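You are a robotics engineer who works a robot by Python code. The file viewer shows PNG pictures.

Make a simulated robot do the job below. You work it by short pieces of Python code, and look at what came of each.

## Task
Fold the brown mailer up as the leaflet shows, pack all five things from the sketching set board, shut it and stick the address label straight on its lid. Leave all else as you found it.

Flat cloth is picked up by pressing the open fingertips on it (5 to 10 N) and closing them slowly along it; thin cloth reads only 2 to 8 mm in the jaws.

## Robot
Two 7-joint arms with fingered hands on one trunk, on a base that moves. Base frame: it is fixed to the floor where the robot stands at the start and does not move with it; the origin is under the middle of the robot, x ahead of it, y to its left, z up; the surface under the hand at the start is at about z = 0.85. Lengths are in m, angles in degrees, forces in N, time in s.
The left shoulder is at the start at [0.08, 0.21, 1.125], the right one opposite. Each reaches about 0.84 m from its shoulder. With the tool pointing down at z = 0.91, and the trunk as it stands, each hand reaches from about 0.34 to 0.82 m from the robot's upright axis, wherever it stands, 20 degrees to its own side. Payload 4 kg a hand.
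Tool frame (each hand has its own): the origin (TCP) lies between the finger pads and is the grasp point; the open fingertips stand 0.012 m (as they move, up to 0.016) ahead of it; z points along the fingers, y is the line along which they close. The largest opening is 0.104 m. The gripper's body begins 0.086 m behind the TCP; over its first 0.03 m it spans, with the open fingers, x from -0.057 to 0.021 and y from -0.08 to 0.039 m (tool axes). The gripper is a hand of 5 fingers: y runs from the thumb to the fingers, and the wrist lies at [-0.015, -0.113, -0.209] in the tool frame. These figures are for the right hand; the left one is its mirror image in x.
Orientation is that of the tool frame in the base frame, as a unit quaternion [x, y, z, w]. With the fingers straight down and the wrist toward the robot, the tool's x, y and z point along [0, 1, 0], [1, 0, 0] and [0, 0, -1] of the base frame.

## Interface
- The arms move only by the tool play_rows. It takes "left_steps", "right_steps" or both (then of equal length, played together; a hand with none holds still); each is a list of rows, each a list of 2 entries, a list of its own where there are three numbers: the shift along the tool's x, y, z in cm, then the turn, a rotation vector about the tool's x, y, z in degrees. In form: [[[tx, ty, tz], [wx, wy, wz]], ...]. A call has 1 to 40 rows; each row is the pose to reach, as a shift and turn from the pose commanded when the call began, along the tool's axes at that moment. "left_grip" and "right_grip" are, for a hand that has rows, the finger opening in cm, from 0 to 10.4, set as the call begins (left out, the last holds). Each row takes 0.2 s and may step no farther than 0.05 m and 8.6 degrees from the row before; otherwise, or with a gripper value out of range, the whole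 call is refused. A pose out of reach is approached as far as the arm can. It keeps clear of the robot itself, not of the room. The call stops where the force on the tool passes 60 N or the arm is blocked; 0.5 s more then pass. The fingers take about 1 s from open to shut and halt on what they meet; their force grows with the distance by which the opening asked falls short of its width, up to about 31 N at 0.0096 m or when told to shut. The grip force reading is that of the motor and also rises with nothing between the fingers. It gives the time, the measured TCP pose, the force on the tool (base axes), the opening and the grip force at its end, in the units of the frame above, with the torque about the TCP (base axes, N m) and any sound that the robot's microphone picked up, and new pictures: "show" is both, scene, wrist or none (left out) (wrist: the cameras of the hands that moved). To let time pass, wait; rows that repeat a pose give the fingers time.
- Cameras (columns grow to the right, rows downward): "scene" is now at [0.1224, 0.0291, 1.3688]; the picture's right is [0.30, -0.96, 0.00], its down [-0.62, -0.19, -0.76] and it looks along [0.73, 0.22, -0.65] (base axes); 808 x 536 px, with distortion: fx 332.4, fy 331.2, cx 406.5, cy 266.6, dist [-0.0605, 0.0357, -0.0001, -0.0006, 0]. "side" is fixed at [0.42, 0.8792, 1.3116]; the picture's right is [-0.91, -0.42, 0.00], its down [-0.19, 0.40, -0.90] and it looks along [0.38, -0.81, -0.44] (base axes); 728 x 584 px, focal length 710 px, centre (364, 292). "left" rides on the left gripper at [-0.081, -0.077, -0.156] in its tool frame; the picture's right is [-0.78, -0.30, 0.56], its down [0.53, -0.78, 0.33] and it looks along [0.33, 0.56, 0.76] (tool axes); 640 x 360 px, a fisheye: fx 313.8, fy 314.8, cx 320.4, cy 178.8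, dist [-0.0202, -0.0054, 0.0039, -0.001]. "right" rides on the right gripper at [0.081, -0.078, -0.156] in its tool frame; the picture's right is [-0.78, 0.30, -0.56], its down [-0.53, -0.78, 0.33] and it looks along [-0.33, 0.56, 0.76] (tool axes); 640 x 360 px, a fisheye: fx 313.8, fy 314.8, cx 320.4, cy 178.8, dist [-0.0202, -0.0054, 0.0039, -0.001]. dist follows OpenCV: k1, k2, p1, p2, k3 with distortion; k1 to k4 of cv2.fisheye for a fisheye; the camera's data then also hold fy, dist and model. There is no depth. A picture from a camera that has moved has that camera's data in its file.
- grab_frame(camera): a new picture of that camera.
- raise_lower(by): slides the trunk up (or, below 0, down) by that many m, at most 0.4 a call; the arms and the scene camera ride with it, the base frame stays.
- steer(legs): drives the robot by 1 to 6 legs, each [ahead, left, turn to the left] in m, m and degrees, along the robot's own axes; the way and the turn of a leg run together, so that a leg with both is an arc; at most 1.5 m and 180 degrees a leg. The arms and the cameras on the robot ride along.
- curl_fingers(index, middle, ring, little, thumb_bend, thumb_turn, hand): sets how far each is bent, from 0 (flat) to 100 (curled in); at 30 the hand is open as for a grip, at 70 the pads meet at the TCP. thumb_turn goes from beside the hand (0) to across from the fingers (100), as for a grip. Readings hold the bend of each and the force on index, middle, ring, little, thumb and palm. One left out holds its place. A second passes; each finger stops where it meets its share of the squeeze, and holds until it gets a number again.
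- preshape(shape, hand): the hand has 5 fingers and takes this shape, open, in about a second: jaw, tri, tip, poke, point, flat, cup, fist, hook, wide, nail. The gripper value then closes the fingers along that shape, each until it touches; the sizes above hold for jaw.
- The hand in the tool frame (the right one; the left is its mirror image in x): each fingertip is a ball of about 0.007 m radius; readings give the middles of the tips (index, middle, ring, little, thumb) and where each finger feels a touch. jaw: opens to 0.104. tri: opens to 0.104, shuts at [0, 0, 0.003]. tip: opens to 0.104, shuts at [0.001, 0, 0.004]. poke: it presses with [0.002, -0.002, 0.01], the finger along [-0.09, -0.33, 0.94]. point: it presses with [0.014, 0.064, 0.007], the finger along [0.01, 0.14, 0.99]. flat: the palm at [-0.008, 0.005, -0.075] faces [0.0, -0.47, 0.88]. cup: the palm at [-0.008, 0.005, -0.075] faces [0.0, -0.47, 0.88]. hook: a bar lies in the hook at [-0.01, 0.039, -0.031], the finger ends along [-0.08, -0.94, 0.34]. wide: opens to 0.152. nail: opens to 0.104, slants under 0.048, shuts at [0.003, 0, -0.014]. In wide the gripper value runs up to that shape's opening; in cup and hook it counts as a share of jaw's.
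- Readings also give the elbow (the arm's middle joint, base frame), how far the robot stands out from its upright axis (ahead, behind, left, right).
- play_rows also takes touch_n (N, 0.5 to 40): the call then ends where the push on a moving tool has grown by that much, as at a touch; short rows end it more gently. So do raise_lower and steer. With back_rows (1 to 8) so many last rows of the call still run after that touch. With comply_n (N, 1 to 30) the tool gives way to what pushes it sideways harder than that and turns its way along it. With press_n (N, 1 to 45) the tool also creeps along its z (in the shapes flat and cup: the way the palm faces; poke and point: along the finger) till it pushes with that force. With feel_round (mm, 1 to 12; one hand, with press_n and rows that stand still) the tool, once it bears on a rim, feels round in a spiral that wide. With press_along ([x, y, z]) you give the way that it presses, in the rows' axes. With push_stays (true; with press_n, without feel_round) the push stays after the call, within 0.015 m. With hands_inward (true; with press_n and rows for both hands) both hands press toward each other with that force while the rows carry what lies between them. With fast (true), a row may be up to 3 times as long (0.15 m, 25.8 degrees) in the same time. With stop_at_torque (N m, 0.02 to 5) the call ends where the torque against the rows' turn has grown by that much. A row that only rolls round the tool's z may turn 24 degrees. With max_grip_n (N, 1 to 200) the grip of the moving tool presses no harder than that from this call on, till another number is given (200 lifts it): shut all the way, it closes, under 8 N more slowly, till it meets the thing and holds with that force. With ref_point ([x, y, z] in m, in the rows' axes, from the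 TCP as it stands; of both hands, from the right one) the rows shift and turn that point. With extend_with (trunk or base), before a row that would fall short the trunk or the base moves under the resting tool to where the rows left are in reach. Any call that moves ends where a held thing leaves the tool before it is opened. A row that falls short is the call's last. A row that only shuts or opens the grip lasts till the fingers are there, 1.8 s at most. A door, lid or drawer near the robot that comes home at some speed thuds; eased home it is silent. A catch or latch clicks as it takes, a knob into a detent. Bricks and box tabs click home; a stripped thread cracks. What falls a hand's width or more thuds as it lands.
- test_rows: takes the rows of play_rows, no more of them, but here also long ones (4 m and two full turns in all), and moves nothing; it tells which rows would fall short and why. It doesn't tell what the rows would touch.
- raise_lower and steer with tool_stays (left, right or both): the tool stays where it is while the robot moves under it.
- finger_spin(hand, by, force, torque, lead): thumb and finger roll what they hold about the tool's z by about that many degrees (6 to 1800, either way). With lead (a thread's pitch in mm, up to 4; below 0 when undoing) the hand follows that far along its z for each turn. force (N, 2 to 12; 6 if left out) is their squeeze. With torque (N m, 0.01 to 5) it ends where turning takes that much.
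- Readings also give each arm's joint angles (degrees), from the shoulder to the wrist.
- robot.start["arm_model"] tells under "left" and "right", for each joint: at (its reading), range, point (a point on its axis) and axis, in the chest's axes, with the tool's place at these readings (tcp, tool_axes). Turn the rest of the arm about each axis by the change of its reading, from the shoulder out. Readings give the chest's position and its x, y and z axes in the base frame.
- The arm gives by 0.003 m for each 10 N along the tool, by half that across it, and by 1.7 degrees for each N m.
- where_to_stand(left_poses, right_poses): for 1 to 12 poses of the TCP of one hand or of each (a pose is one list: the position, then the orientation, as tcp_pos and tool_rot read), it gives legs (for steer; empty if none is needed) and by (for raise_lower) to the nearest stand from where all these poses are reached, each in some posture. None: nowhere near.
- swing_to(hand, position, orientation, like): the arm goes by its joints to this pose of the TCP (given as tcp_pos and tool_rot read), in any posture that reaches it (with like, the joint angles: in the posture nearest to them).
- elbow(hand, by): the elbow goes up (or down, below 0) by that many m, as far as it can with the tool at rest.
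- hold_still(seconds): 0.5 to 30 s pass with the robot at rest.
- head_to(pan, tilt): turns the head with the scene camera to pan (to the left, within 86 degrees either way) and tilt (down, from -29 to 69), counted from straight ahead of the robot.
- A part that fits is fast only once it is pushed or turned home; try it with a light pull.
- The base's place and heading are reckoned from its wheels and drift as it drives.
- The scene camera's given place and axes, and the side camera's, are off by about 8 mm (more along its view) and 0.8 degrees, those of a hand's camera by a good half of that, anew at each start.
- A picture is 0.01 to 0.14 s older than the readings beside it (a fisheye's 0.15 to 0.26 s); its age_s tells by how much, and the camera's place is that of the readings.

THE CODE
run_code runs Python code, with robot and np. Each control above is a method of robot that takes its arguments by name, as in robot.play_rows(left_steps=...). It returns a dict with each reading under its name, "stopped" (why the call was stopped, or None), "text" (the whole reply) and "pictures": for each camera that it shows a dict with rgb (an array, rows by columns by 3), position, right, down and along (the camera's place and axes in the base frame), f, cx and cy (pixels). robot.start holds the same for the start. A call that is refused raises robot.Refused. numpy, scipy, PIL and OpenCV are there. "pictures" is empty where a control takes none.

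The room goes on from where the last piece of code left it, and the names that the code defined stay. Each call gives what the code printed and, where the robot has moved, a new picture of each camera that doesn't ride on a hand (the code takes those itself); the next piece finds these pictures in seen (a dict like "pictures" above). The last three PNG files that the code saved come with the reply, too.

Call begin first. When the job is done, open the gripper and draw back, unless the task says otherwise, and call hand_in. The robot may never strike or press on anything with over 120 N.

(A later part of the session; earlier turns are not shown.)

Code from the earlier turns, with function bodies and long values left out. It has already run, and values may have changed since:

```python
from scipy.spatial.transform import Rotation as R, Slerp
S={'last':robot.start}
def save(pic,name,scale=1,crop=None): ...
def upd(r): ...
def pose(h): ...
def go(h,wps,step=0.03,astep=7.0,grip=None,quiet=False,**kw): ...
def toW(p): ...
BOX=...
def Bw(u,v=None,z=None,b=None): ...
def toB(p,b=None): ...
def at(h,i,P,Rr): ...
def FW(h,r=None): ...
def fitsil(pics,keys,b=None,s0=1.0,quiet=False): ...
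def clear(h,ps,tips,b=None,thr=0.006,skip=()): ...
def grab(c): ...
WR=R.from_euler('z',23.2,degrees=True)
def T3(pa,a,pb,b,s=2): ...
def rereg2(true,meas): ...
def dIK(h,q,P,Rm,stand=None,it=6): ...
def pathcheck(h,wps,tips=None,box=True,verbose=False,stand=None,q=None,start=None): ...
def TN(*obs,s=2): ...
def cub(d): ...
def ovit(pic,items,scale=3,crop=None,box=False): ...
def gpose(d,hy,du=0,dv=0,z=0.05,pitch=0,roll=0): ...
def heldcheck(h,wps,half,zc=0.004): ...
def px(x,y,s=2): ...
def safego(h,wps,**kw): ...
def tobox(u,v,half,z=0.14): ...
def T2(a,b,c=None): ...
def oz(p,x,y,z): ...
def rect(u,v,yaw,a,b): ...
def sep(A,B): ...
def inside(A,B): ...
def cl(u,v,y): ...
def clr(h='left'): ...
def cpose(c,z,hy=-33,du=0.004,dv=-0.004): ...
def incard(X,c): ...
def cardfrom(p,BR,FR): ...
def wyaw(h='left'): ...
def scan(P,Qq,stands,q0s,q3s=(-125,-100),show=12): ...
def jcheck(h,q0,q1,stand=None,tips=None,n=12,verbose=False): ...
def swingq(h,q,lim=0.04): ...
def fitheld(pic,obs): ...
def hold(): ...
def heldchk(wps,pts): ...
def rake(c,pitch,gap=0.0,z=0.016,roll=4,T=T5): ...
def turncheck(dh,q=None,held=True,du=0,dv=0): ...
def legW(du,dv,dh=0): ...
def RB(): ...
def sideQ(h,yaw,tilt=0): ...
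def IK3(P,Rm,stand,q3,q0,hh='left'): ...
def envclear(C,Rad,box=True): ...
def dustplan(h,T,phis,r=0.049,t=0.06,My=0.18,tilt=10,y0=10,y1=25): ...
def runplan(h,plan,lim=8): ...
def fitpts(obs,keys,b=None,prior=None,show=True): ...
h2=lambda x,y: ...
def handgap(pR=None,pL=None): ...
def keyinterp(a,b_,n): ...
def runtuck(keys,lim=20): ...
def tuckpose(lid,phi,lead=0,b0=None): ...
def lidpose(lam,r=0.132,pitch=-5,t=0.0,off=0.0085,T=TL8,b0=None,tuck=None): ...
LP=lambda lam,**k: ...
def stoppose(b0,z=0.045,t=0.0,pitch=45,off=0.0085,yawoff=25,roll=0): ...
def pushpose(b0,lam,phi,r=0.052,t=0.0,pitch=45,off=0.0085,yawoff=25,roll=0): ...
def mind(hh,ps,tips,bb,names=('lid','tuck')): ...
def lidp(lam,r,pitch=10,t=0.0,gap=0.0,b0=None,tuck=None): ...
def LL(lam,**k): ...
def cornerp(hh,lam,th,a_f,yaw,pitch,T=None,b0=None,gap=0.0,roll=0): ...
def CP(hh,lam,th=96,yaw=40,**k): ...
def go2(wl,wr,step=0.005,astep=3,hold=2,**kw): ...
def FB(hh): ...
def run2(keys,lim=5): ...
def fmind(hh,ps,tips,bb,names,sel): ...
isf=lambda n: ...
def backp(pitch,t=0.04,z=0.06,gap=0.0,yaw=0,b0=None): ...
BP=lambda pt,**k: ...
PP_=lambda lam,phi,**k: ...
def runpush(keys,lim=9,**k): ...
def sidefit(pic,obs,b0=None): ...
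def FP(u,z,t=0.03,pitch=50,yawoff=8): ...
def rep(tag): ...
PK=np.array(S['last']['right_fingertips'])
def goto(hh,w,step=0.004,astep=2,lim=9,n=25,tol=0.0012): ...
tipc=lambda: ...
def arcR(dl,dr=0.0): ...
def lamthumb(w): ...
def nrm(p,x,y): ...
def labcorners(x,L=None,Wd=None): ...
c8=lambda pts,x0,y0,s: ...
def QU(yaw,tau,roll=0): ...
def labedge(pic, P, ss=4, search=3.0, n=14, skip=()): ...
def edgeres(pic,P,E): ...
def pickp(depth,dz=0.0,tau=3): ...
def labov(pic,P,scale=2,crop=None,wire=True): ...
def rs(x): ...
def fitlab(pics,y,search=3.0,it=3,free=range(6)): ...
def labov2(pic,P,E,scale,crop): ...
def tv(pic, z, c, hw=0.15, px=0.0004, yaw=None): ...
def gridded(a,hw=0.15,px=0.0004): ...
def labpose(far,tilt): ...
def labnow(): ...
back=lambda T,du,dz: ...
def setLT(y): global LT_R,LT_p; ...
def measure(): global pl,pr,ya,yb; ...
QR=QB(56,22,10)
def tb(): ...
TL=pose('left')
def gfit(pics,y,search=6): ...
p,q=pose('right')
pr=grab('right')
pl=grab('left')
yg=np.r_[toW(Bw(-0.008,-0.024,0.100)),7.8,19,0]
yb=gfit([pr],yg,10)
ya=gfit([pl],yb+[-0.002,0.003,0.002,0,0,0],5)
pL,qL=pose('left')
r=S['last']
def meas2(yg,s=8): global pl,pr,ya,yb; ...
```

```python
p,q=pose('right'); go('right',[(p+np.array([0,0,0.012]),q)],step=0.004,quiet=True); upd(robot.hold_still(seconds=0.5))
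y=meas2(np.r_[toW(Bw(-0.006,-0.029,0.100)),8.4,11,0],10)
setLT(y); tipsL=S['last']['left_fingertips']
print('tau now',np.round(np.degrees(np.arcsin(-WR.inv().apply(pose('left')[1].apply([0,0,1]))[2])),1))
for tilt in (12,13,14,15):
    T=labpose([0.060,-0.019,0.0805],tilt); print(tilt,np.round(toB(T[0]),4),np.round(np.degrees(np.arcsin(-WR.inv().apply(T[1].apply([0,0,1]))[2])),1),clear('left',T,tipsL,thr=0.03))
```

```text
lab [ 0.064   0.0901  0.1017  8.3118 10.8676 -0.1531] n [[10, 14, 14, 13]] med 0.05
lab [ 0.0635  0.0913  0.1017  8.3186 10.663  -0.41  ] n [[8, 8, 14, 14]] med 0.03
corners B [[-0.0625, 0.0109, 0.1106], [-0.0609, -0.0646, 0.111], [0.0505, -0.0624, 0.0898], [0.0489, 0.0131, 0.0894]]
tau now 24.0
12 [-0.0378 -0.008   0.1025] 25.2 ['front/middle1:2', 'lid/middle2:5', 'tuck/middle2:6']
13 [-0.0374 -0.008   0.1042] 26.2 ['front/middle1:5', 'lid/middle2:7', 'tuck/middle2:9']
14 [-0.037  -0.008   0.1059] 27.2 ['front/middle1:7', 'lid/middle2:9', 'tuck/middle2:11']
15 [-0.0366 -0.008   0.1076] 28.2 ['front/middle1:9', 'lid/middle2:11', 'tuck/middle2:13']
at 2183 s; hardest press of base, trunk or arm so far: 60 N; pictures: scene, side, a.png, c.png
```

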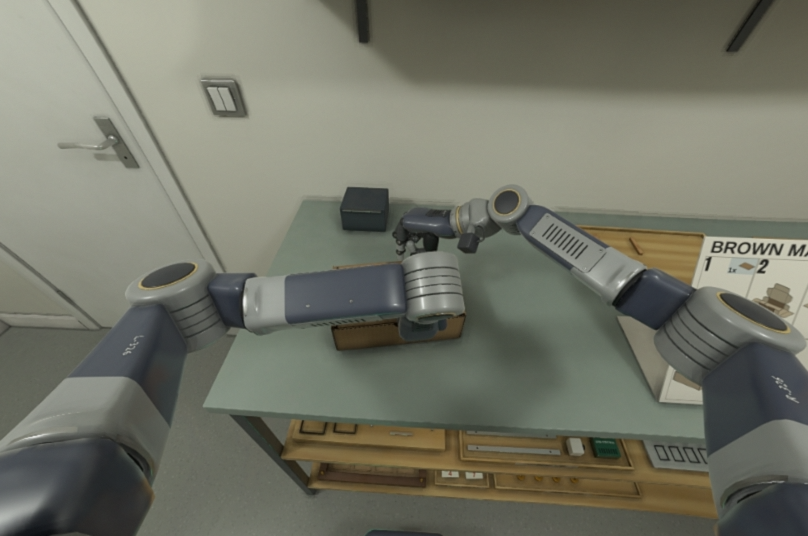

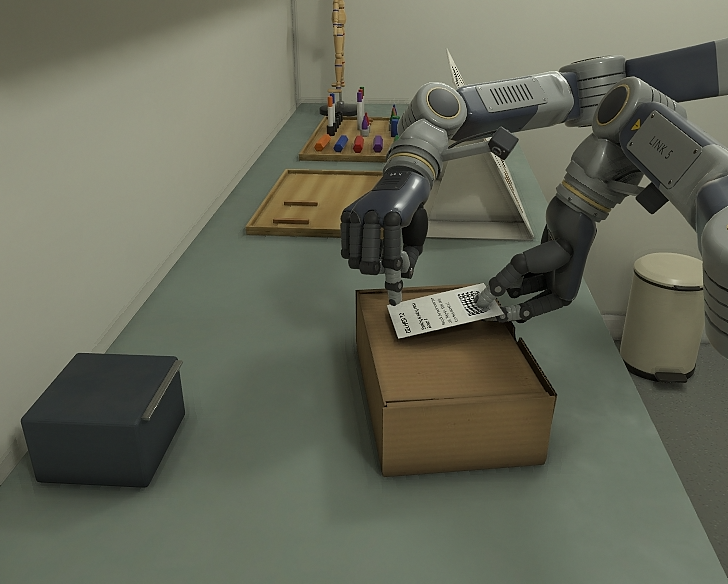

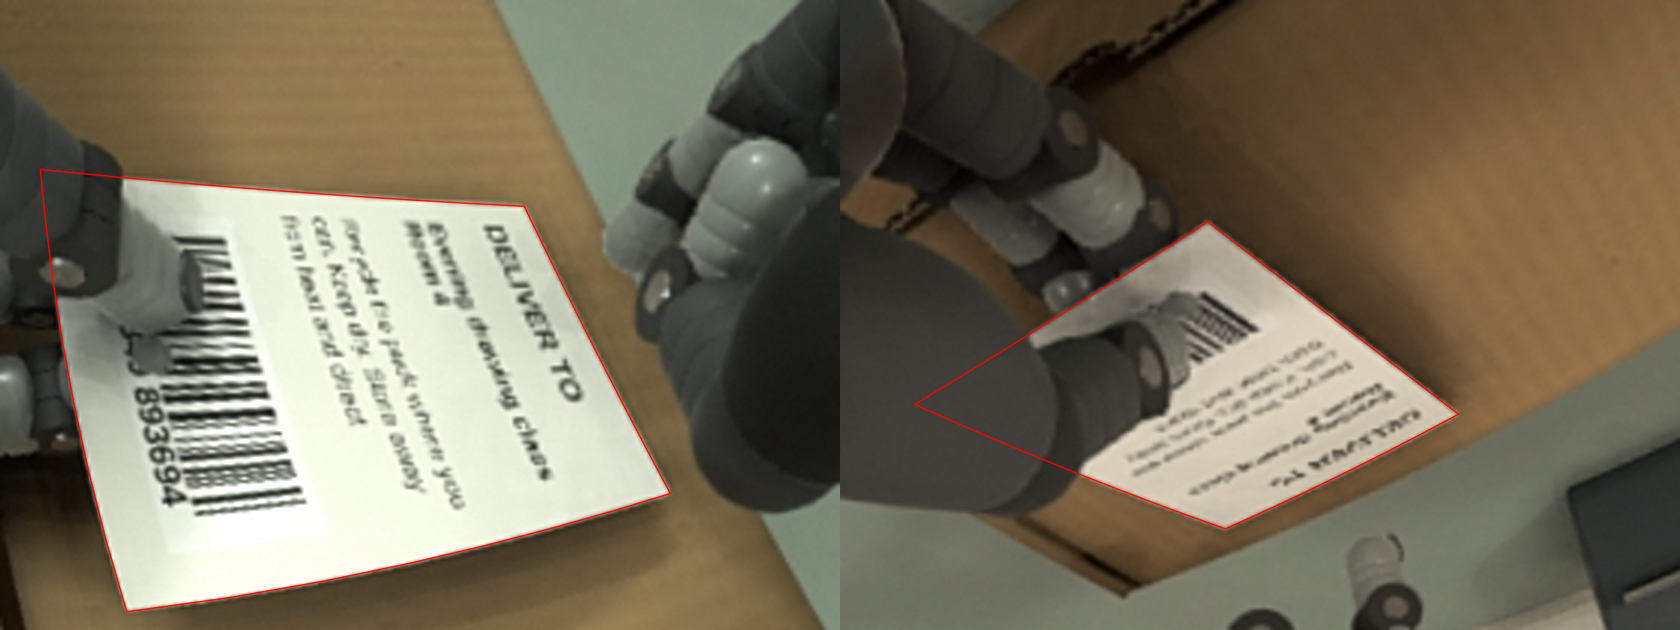

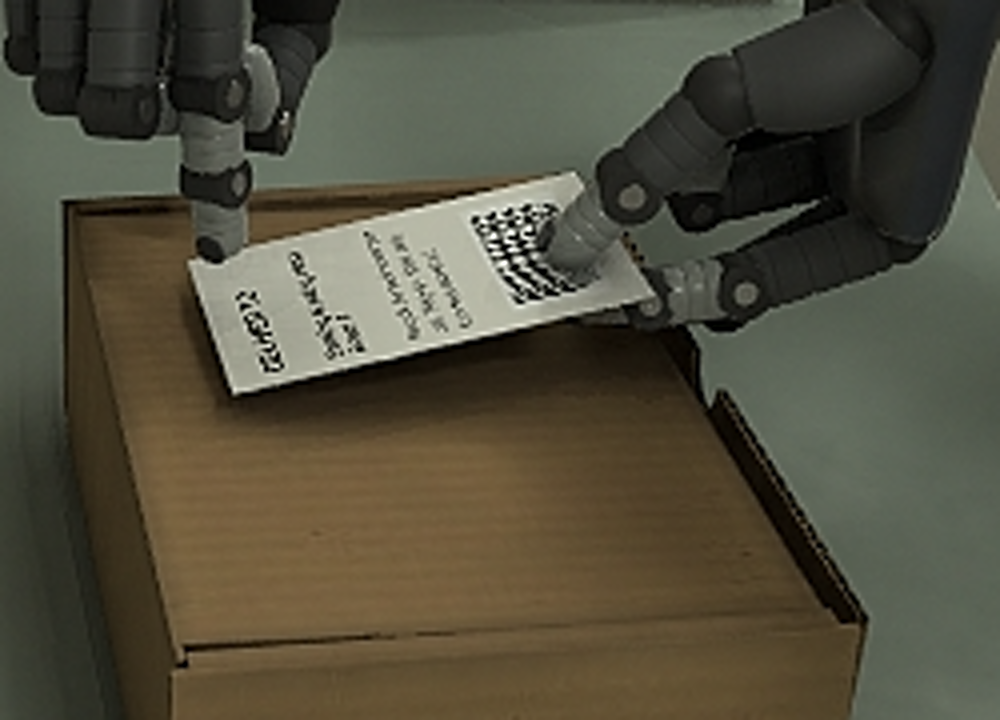

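```python
T1=labpose([0.062,-0.017,0.088],15); T2=labpose([0.062,-0.017,0.0835],15)
pathcheck('left',[T1,T2],box=False); print(handgap(pL=T1))
goto('left',T1,step=0.003,astep=1); goto('left',T2,step=0.002,astep=1); upd(robot.hold_still(seconds=0.8))
y=meas2(labnow(),5); setLT(y)
T2=labpose([0.062,-0.017,0.0800],15); goto('left',T2,step=0.001,astep=0.5); upd(robot.hold_still(seconds=0.8))
y=meas2(labnow(),6); print(np.round(FW('left'),2),S['last']['left_finger forces'])
```

```text
path {} err 0.0 q [15, 74, -83, 94, 50, -94, -96] el [-0.13  0.38  0.27]
(0.041, 'wrist', 'cam')
lab [ 0.0763  0.1002  0.1004  7.0427 15.0779  0.2809] n [[10, 14, 14, 12]] med 0.1
lab [ 0.0749  0.1031  0.1011  7.0352 15.0103  0.3642] n [[8, 8, 14, 14]] med 0.06
corners B [[-0.0475, 0.0215, 0.1142], [-0.0478, -0.054, 0.1138], [0.0618, -0.0542, 0.0843], [0.0621, 0.0213, 0.0847]]
lab [ 0.0769  0.1001  0.0964  6.944  13.4232  0.1415] n [[10, 14, 14, 12]] med 0.09
lab [ 0.0744  0.1023  0.0954  6.9311 13.2649  0.0195] n [[8, 8, 14, 14]] med 0.06
corners B [[-0.048, 0.0212, 0.1075], [-0.0483, -0.0543, 0.1074], [0.0622, -0.0547, 0.0812], [0.0625, 0.0208, 0.0813]]
[ 0.29  0.07 -0.15] [2.5, 2.3, 0.1, 0.0, 4.9, 0.0]
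at 2189 s; hardest press of base, trunk or arm so far: 60 N; pictures: scene, side, a.png, c.png
```

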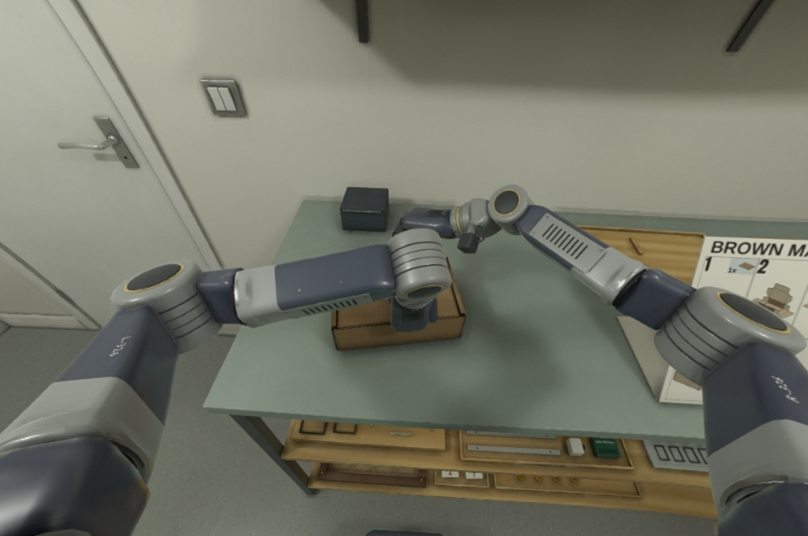

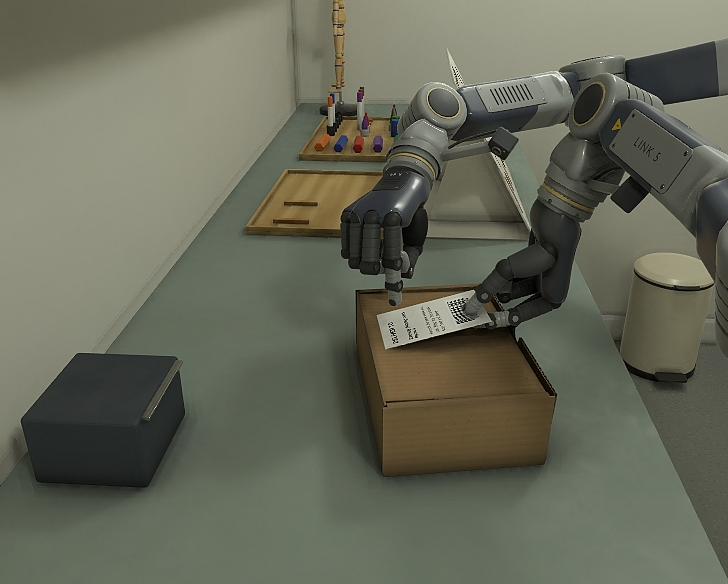

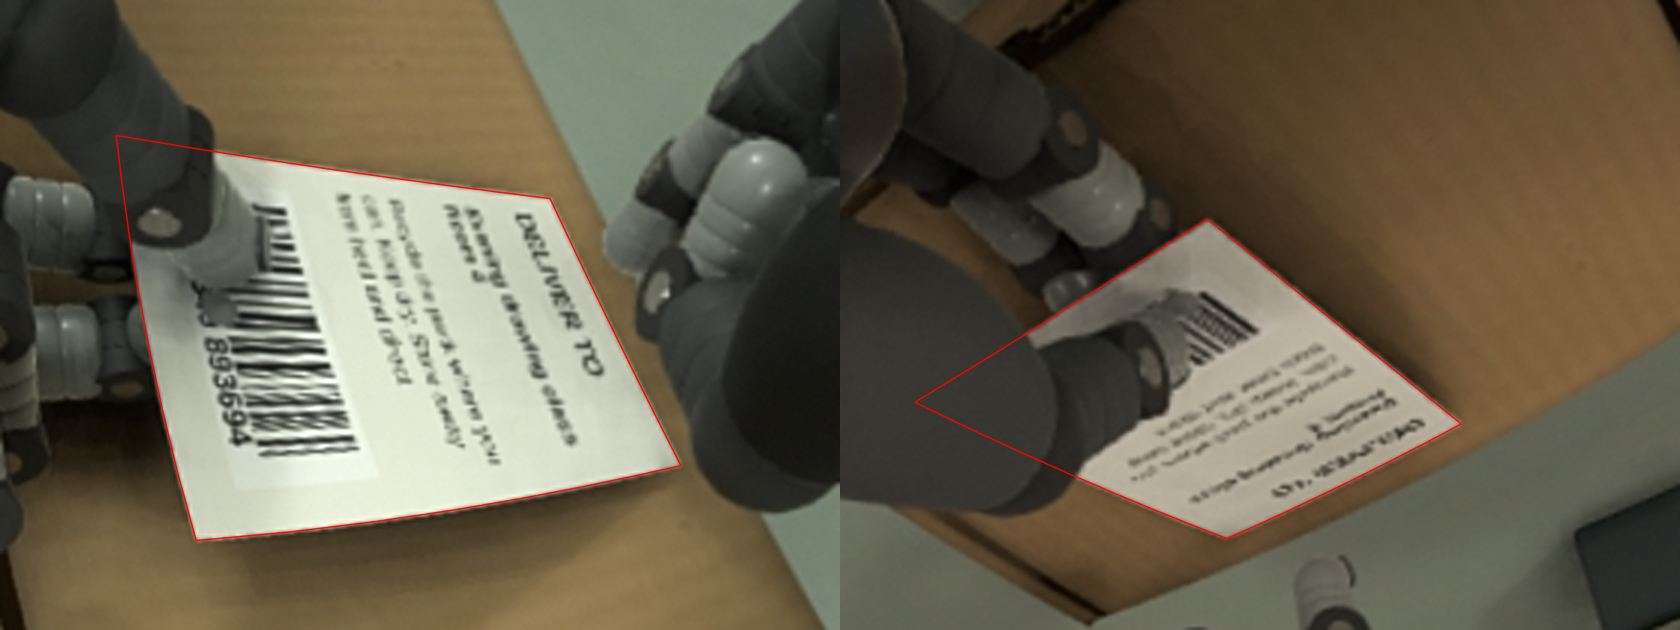

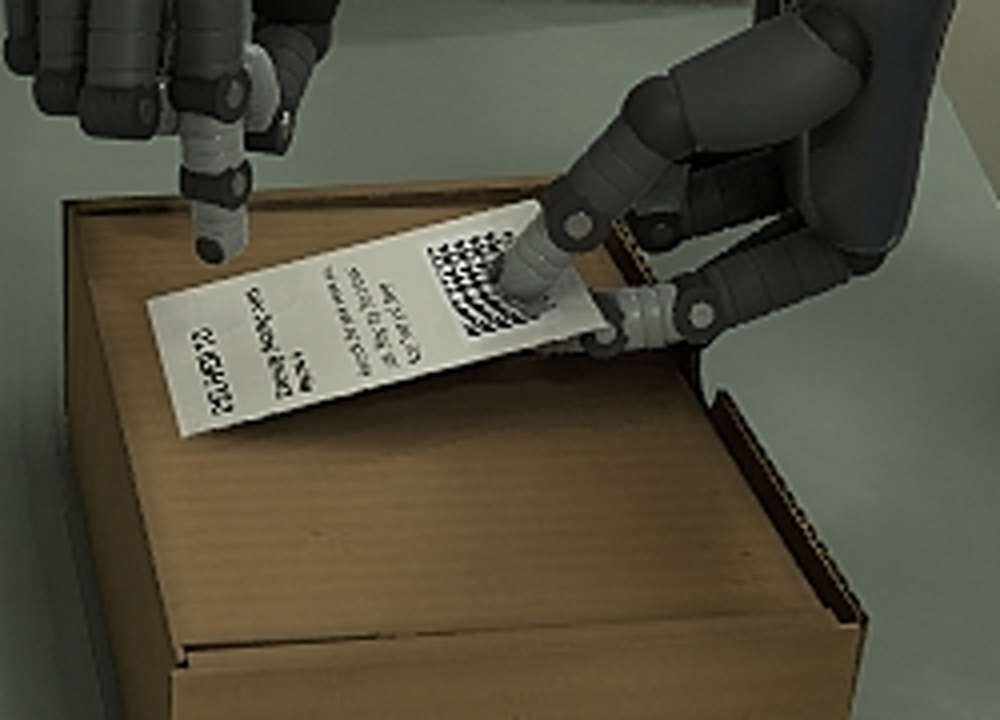

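```python
r=upd(robot.curl_fingers(index=68,middle=68,thumb_bend=70,hand='left')); print(r['left_bend'],r['left_finger forces'])
r=upd(robot.curl_fingers(thumb_bend=60,hand='left')); upd(robot.hold_still(seconds=0.5)); r=S['last']; print(r['left_bend'],r['left_finger forces'],r.get('heard'))
y=meas2(y,8)
pL,qL=pose('left'); tipsL=np.array(r['left_fingertips']); print(np.round([toB(pL+qL.apply(t)) for t in tipsL],4))
def Lrot(dtau,du,dz,dv=0):
    pL,qL=pose('left'); c=pL+qL.apply(tipsL[1]); Rb=WR*R.from_euler('z',BOX['yaw'],degrees=True)
    q=R.from_rotvec(Rb.apply([0,1,0])*np.radians(dtau))*qL; return (c+Rb.apply([du,dv,dz])-q.apply(tipsL[1]),q)
for dt,dz in ((0,0),(4,-0.003),(8,-0.005),(12,-0.007)):
    T=Lrot(dt,0,dz); print(dt,dz,clear('left',T,tipsL,thr=0.02),handgap(pL=T,pR=at('right',PK[0],Bw(0.04,-0.017,0.09),QR)))
```

```text
[68.0, 69.0, 100.0, 100.0, 70.0, 100.0] [0.0, 0.5, 0.0, 0.0, 0.0, 0.0]
[68.0, 68.0, 100.0, 100.0, 62.0, 100.0] [0.0, 0.9, 0.0, 0.0, 0.1, 0.0] None
lab [ 0.0784  0.0993  0.096   7.7038 13.1792  0.1529] n [[14, 14, 14, 9]] med 0.08
lab [ 0.0754  0.1018  0.0959  7.4839 13.2321  0.0525] n [[9, 3, 14, 14]] med 0.05
corners B [[-0.0472, 0.0197, 0.1075], [-0.0467, -0.0558, 0.1074], [0.0638, -0.0549, 0.0814], [0.0633, 0.0206, 0.0816]]
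[[-0.0336 -0.0017  0.0941]
 [-0.0341 -0.018   0.0947]
 [-0.0884 -0.0304  0.1397]
 [-0.0936 -0.0404  0.1442]
 [-0.0197 -0.0087  0.122 ]]
0 0 ['front/middle1:6', 'lid/middle2:6', 'tuck/middle1:9'] (0.031, 'palm', 'cam')
4 -0.003 ['front/middle1:6', 'lid/middle2:5', 'tuck/middle1:9'] (0.027, 'palm', 'cam')
8 -0.005 ['front/middle1:7', 'lid/middle2:4', 'tuck/middle2:9'] (0.024, 'palm', 'cam')
12 -0.007 ['front/middle1:8', 'lid/middle2:3', 'tuck/middle2:10'] (0.023, 'palm', 'cam')
at 2192 s; hardest press of base, trunk or arm so far: 60 N; pictures: scene, side, a.png, c.png
```

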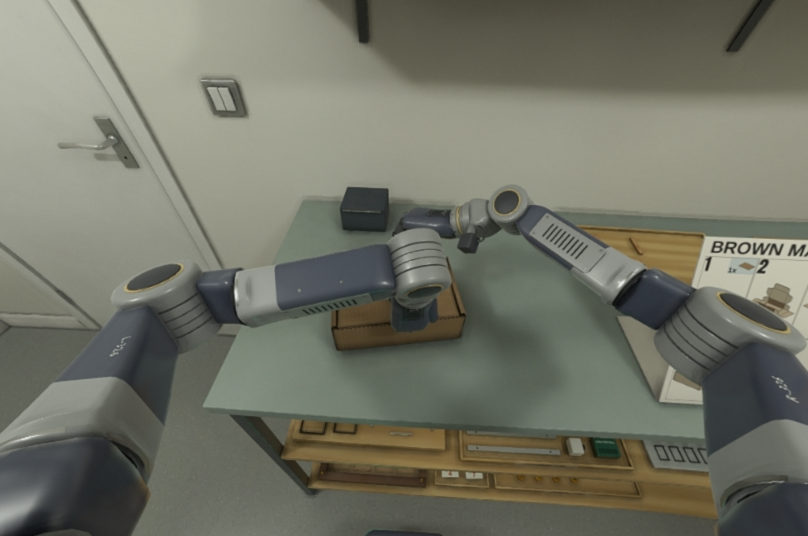

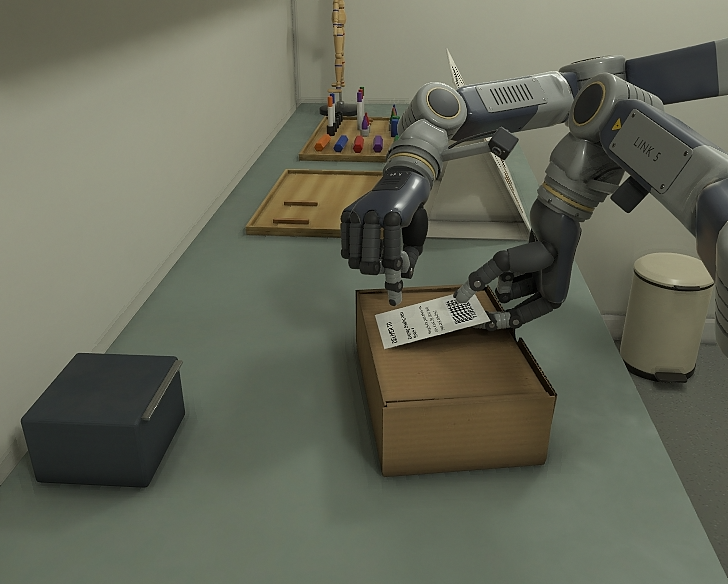

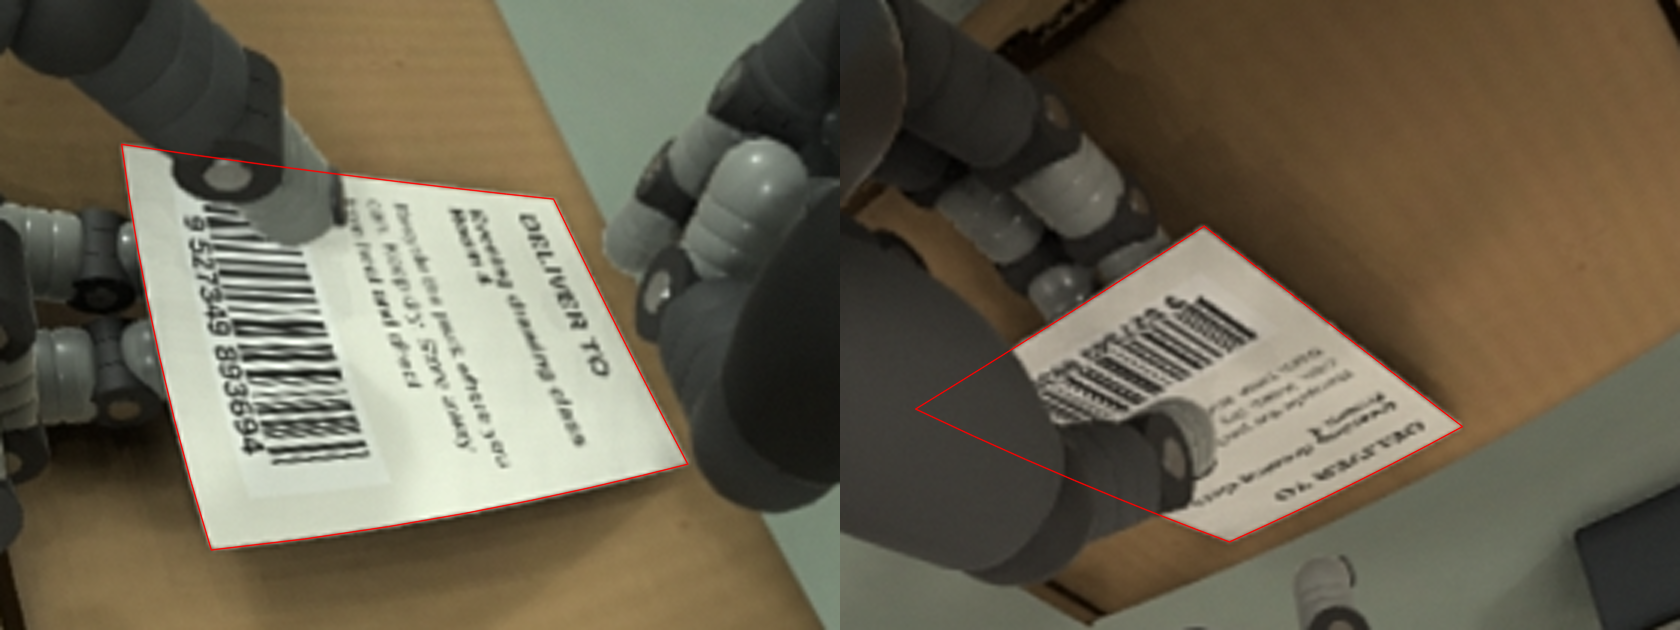

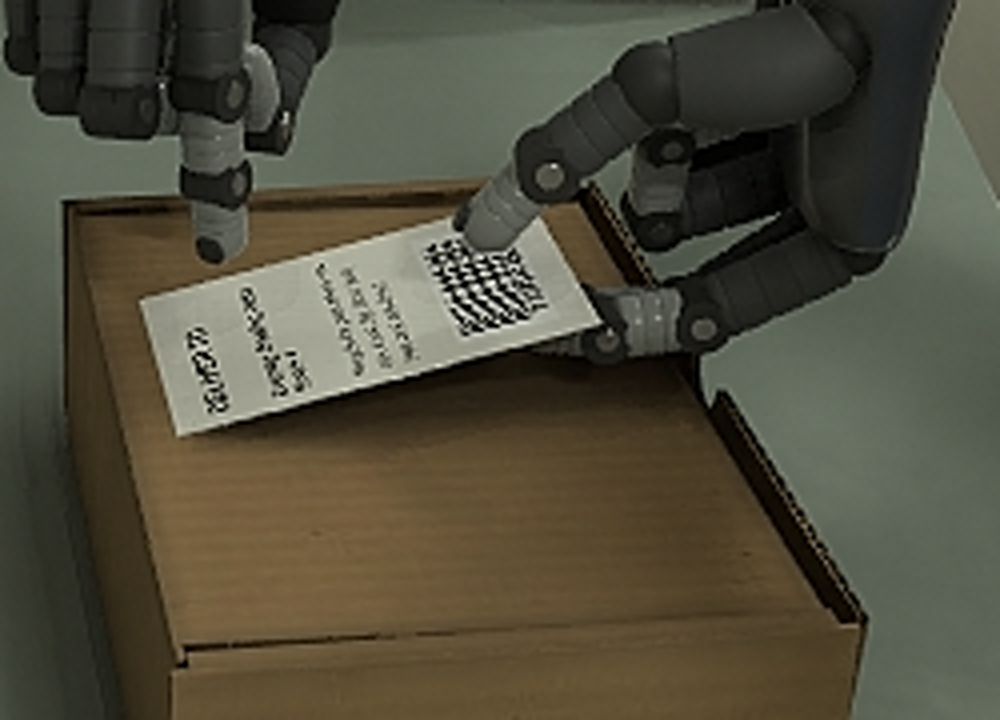

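```python
r=S['last']; print(r['left_touch'],[None if t is None else np.round(toB(pL+qL.apply(t)),4) for t in r['left_touch']],np.round(FW('left'),2))
T=Lrot(3,0,0.001); print(clear('left',T,tipsL,thr=0.02))
goto('left',T,step=0.001,astep=0.7); upd(robot.hold_still(seconds=0.8)); r=S['last']; print(r['left_finger forces'],r['left_touch'],np.round(FW('left'),2))
y=meas2(y,6); pL,qL=pose('left'); tipsL=np.array(r['left_fingertips']); print(np.round([toB(pL+qL.apply(t)) for t in tipsL],4))
```

```text
[None, [0.011, 0.047, -0.0284], None, None, None] [None, array([-0.0803, -0.0177,  0.0774]), None, None, None] [ 0.14 -0.32  0.11]
['front/middle1:9', 'lid/middle2:8', 'tuck/middle1:12']
Traceback (most recent call last):
  File "code337", line 3, in <module>
    goto('left',T,step=0.001,astep=0.7); upd(robot.hold_still(seconds=0.8)); r=S['last']; print(r['left_finger forces'],r['left_touch'],np.round(FW('left'),2))
                                                                                                                        ~^^^^^^^^^^^^^^
KeyError: 'left_touch'
at 2194 s; hardest press of base, trunk or arm so far: 60 N; pictures: scene, side
```

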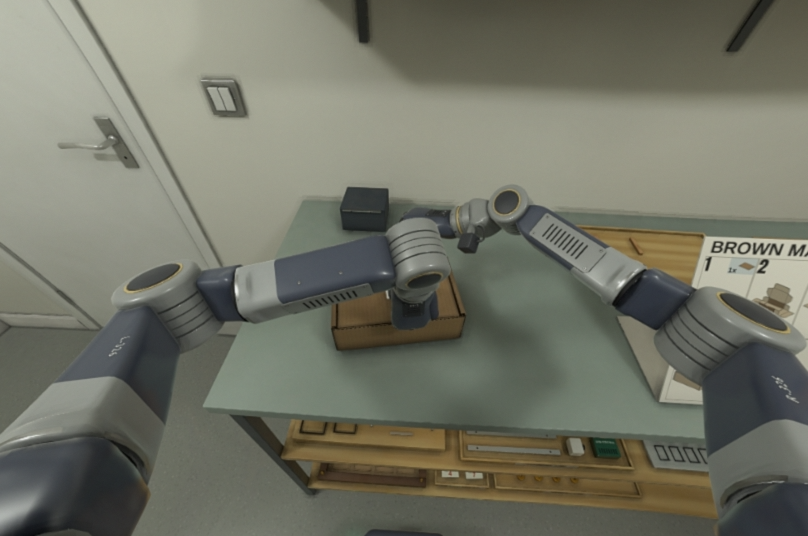

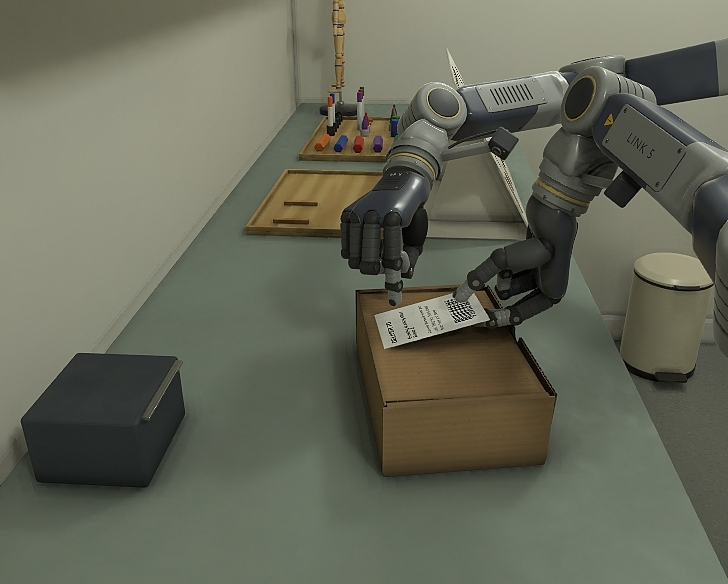

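```python
r=S['last']; print(r['left_finger forces'],r.get('left_touch'))
y=meas2(y,6); pL,qL=pose('left'); tipsL=np.array(r['left_fingertips']); print(np.round([toB(pL+qL.apply(t)) for t in tipsL[:2]],4))
for du in (-0.01,-0.02,-0.03): print(du,clear('left',Lrot(0,du,0),tipsL,thr=0.02))
goto('left',Lrot(0,-0.004,0),step=0.001); upd(robot.hold_still(seconds=0.8)); r=S['last']; print(r['left_finger forces'],r.get('left_touch'))
y=meas2(y,7); pL,qL=pose('left'); print(np.round([toB(pL+qL.apply(t)) for t in r['left_fingertips'][:2]],4))
```

```text
[0.1, 0.1, 0.0, 0.1, 0.0, 0.1] None
lab [ 0.0788  0.0988  0.0971  8.0373 13.9485 -0.0174] n [[14, 14, 14, 9]] med 0.08
lab [ 0.0778  0.1005  0.0966  7.9938 13.8899 -0.0462] n [[9, 4, 14, 14]] med 0.03
corners B [[-0.0461, 0.0182, 0.109], [-0.045, -0.0573, 0.109], [0.0652, -0.0556, 0.0817], [0.064, 0.0199, 0.0817]]
[[-0.0353 -0.0012  0.0951]
 [-0.0357 -0.0175  0.0959]]
-0.01 ['front/middle2:8', 'lid/middle2:9', 'tuck/middle2:10']
-0.02 ['front/middle2:6', 'lid/middle2:9', 'tuck/middle2:9']
-0.03 ['front/middle2:5', 'lid/middle2:10', 'tuck/middle2:10']
[0.0, 0.1, 0.0, 0.0, 0.1, 0.1] None
lab [ 0.0783  0.0986  0.097   8.0461 13.6445 -0.0389] n [[14, 14, 14, 10]] med 0.08
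lab [ 0.0775  0.1003  0.0967  8.0484 13.3738 -0.0597] n [[9, 5, 14, 14]] med 0.08
corners B [[-0.0467, 0.018, 0.1085], [-0.0455, -0.0574, 0.1086], [0.0649, -0.0557, 0.0821], [0.0637, 0.0198, 0.082]]
[[-0.0392 -0.0034  0.0957]
 [-0.0396 -0.0197  0.0965]]
at 2196 s; hardest press of base, trunk or arm so far: 60 N; pictures: scene, side, a.png, c.png
```

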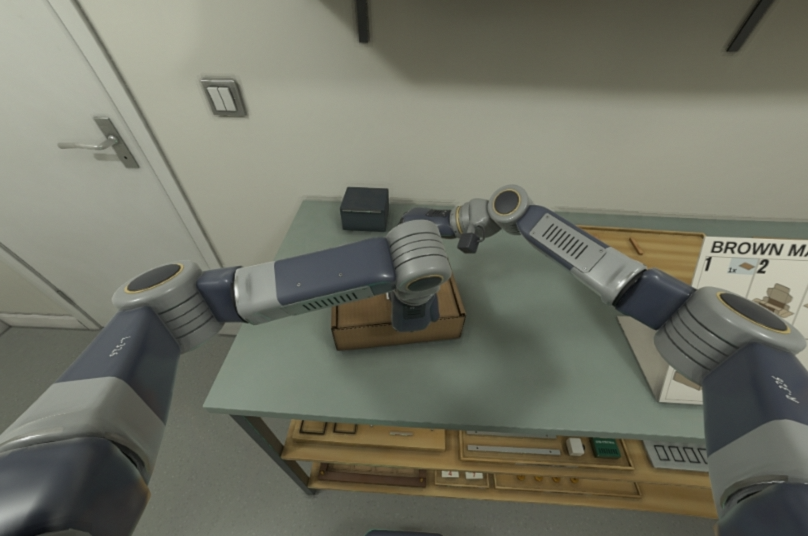

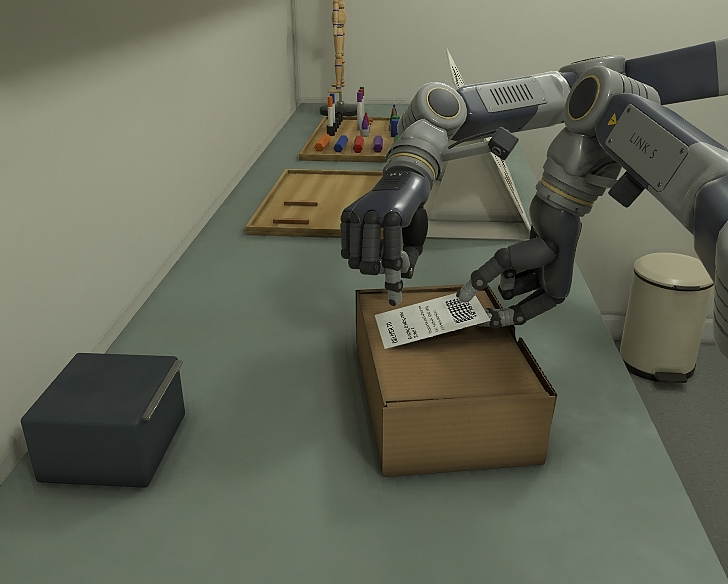

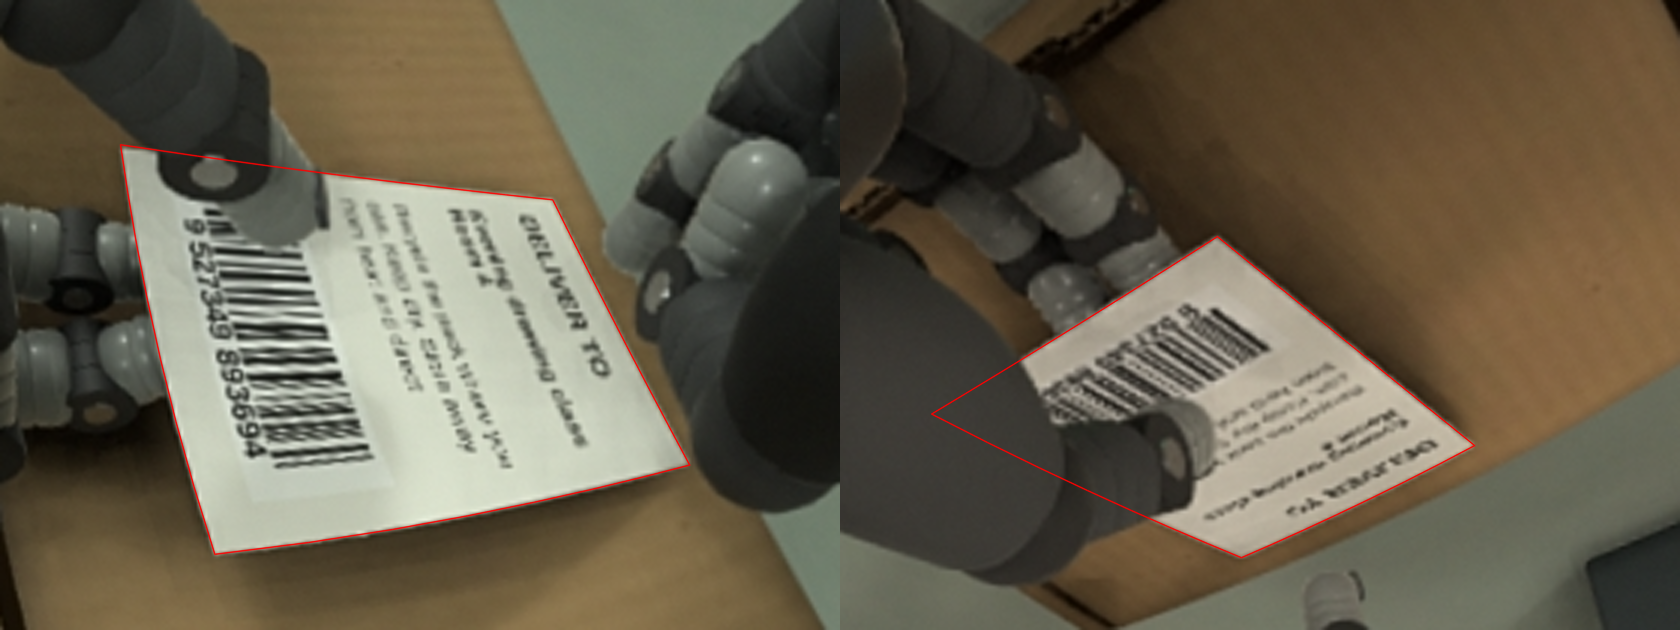

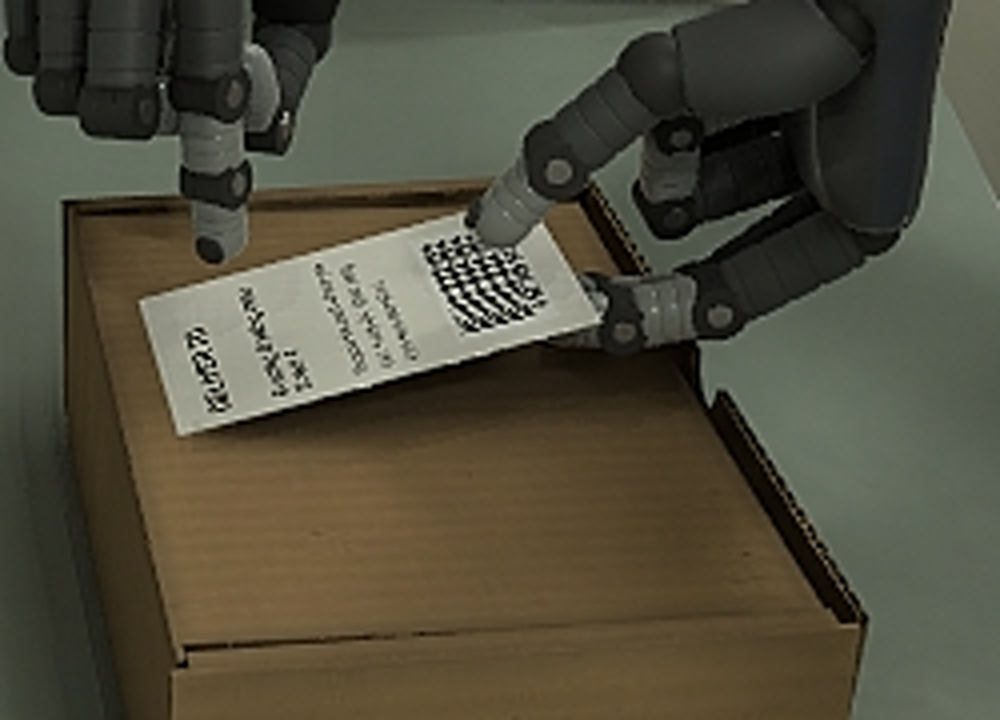

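```python
def lstep(du,dv,dz,dt=0,s=6):
    global y,tipsL
    tipsL=np.array(S['last']['left_fingertips'])
    goto('left',Lrot(dt,du,dz,dv),step=0.001,astep=0.7); upd(robot.hold_still(seconds=0.6)); r=S['last']; print(r['left_finger forces'],r.get('left_touch'),r.get('heard'))
    y=meas2(y,s); pL,qL=pose('left'); print('tips',np.round([toB(pL+qL.apply(t)) for t in r['left_fingertips'][:2]],4).tolist())
lstep(0,0.002,0)
for p in (pl,pr):
    b=dict(BOX); fitsil([p],['u','v','yaw'],b)
```

```text
[0.0, 0.0, 0.0, 0.0, 0.0, 0.0] None None
lab [ 0.0782  0.0999  0.0964  7.0973 13.3325  0.0415] n [[14, 14, 14, 9]] med 0.09
lab [ 0.0778  0.1021  0.0968  6.9997 13.2337  0.0255] n [[9, 5, 14, 14]] med 0.04
corners B [[-0.0457, 0.0205, 0.1082], [-0.0459, -0.055, 0.1081], [0.0646, -0.0552, 0.082], [0.0647, 0.0203, 0.0821]]
tips [[-0.0402, -0.0007, 0.0952], [-0.0406, -0.017, 0.096]]
sil {'u': 0.068, 'v': 0.1175, 'yaw': 7.2}
sil {'u': 0.0665, 'v': 0.1175, 'yaw': 7.2}
at 2198 s; hardest press of base, trunk or arm so far: 60 N; pictures: scene, side, a.png, c.png
```

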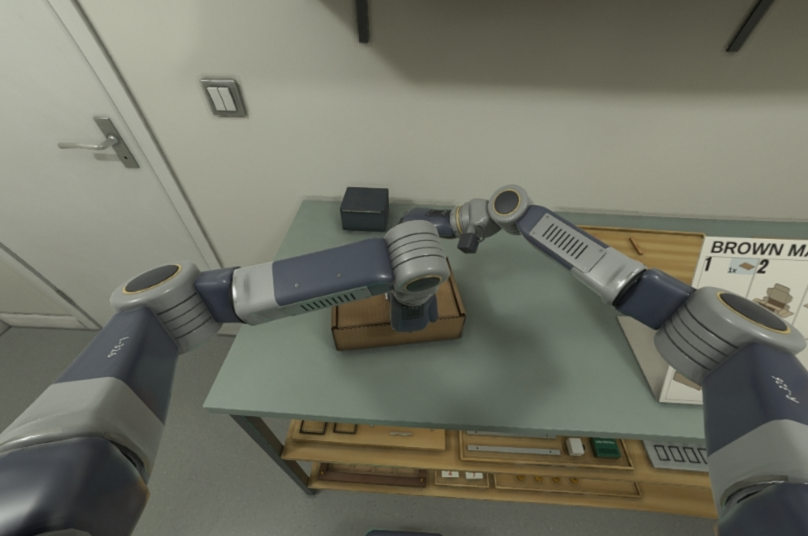

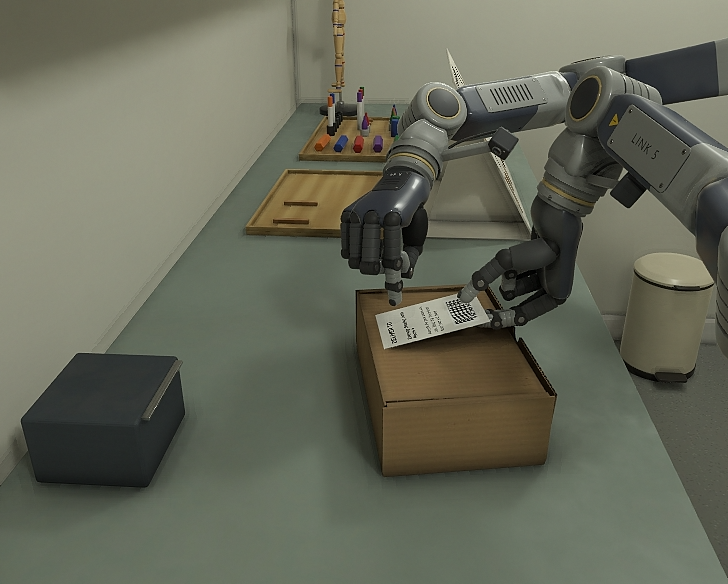

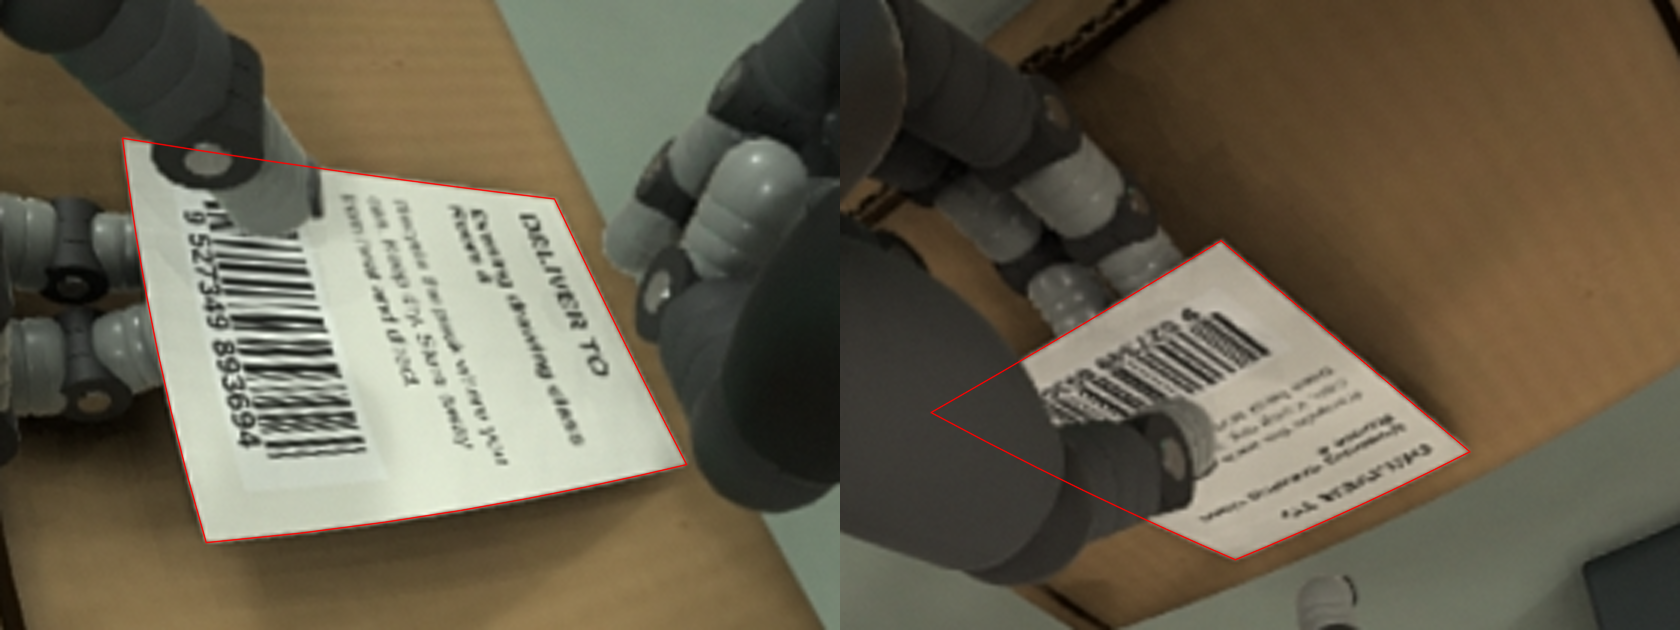

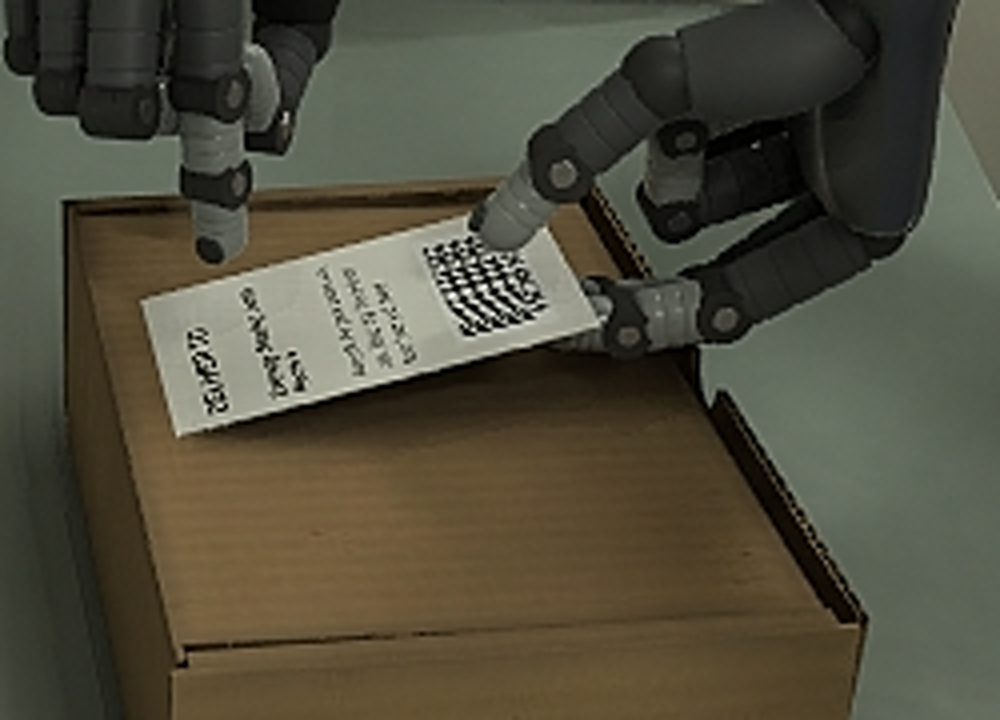

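```python
lstep(-0.005,0,0.0,1.0,7)
if abs(y[3]-7.15)<1.0: lstep(-0.003,(y[3]-7.15)*0.0015,0.0,0.5,8)
```

```text
[0.1, 0.1, 0.1, 0.1, 0.0, 0.0] None None
lab [ 0.0781  0.0998  0.0963  7.1198 13.235   0.0419] n [[14, 14, 14, 12]] med 0.09
lab [ 0.0782  0.1032  0.0963  6.9678 13.12    0.1747] n [[10, 6, 14, 14]] med 0.07
corners B [[-0.0455, 0.021, 0.1078], [-0.0457, -0.0545, 0.1077], [0.0648, -0.0547, 0.0818], [0.065, 0.0208, 0.0819]]
tips [[-0.0444, -0.0, 0.0962], [-0.0448, -0.0163, 0.0968]]
[0.0, 0.0, 0.0, 0.0, 0.1, 0.0] None None
lab [ 0.0778  0.0996  0.096   7.1774 12.7825 -0.0739] n [[13, 14, 14, 11]] med 0.1
lab [ 0.0774  0.1017  0.096   7.1176 12.5628  0.2344] n [[10, 6, 14, 14]] med 0.05
corners B [[-0.0464, 0.0201, 0.107], [-0.0464, -0.0554, 0.1069], [0.0643, -0.0554, 0.082], [0.0644, 0.0201, 0.0821]]
tips [[-0.0472, -0.0008, 0.0962], [-0.0475, -0.0171, 0.0969]]
at 2201 s; hardest press of base, trunk or arm so far: 60 N; pictures: scene, side, a.png, c.png
```

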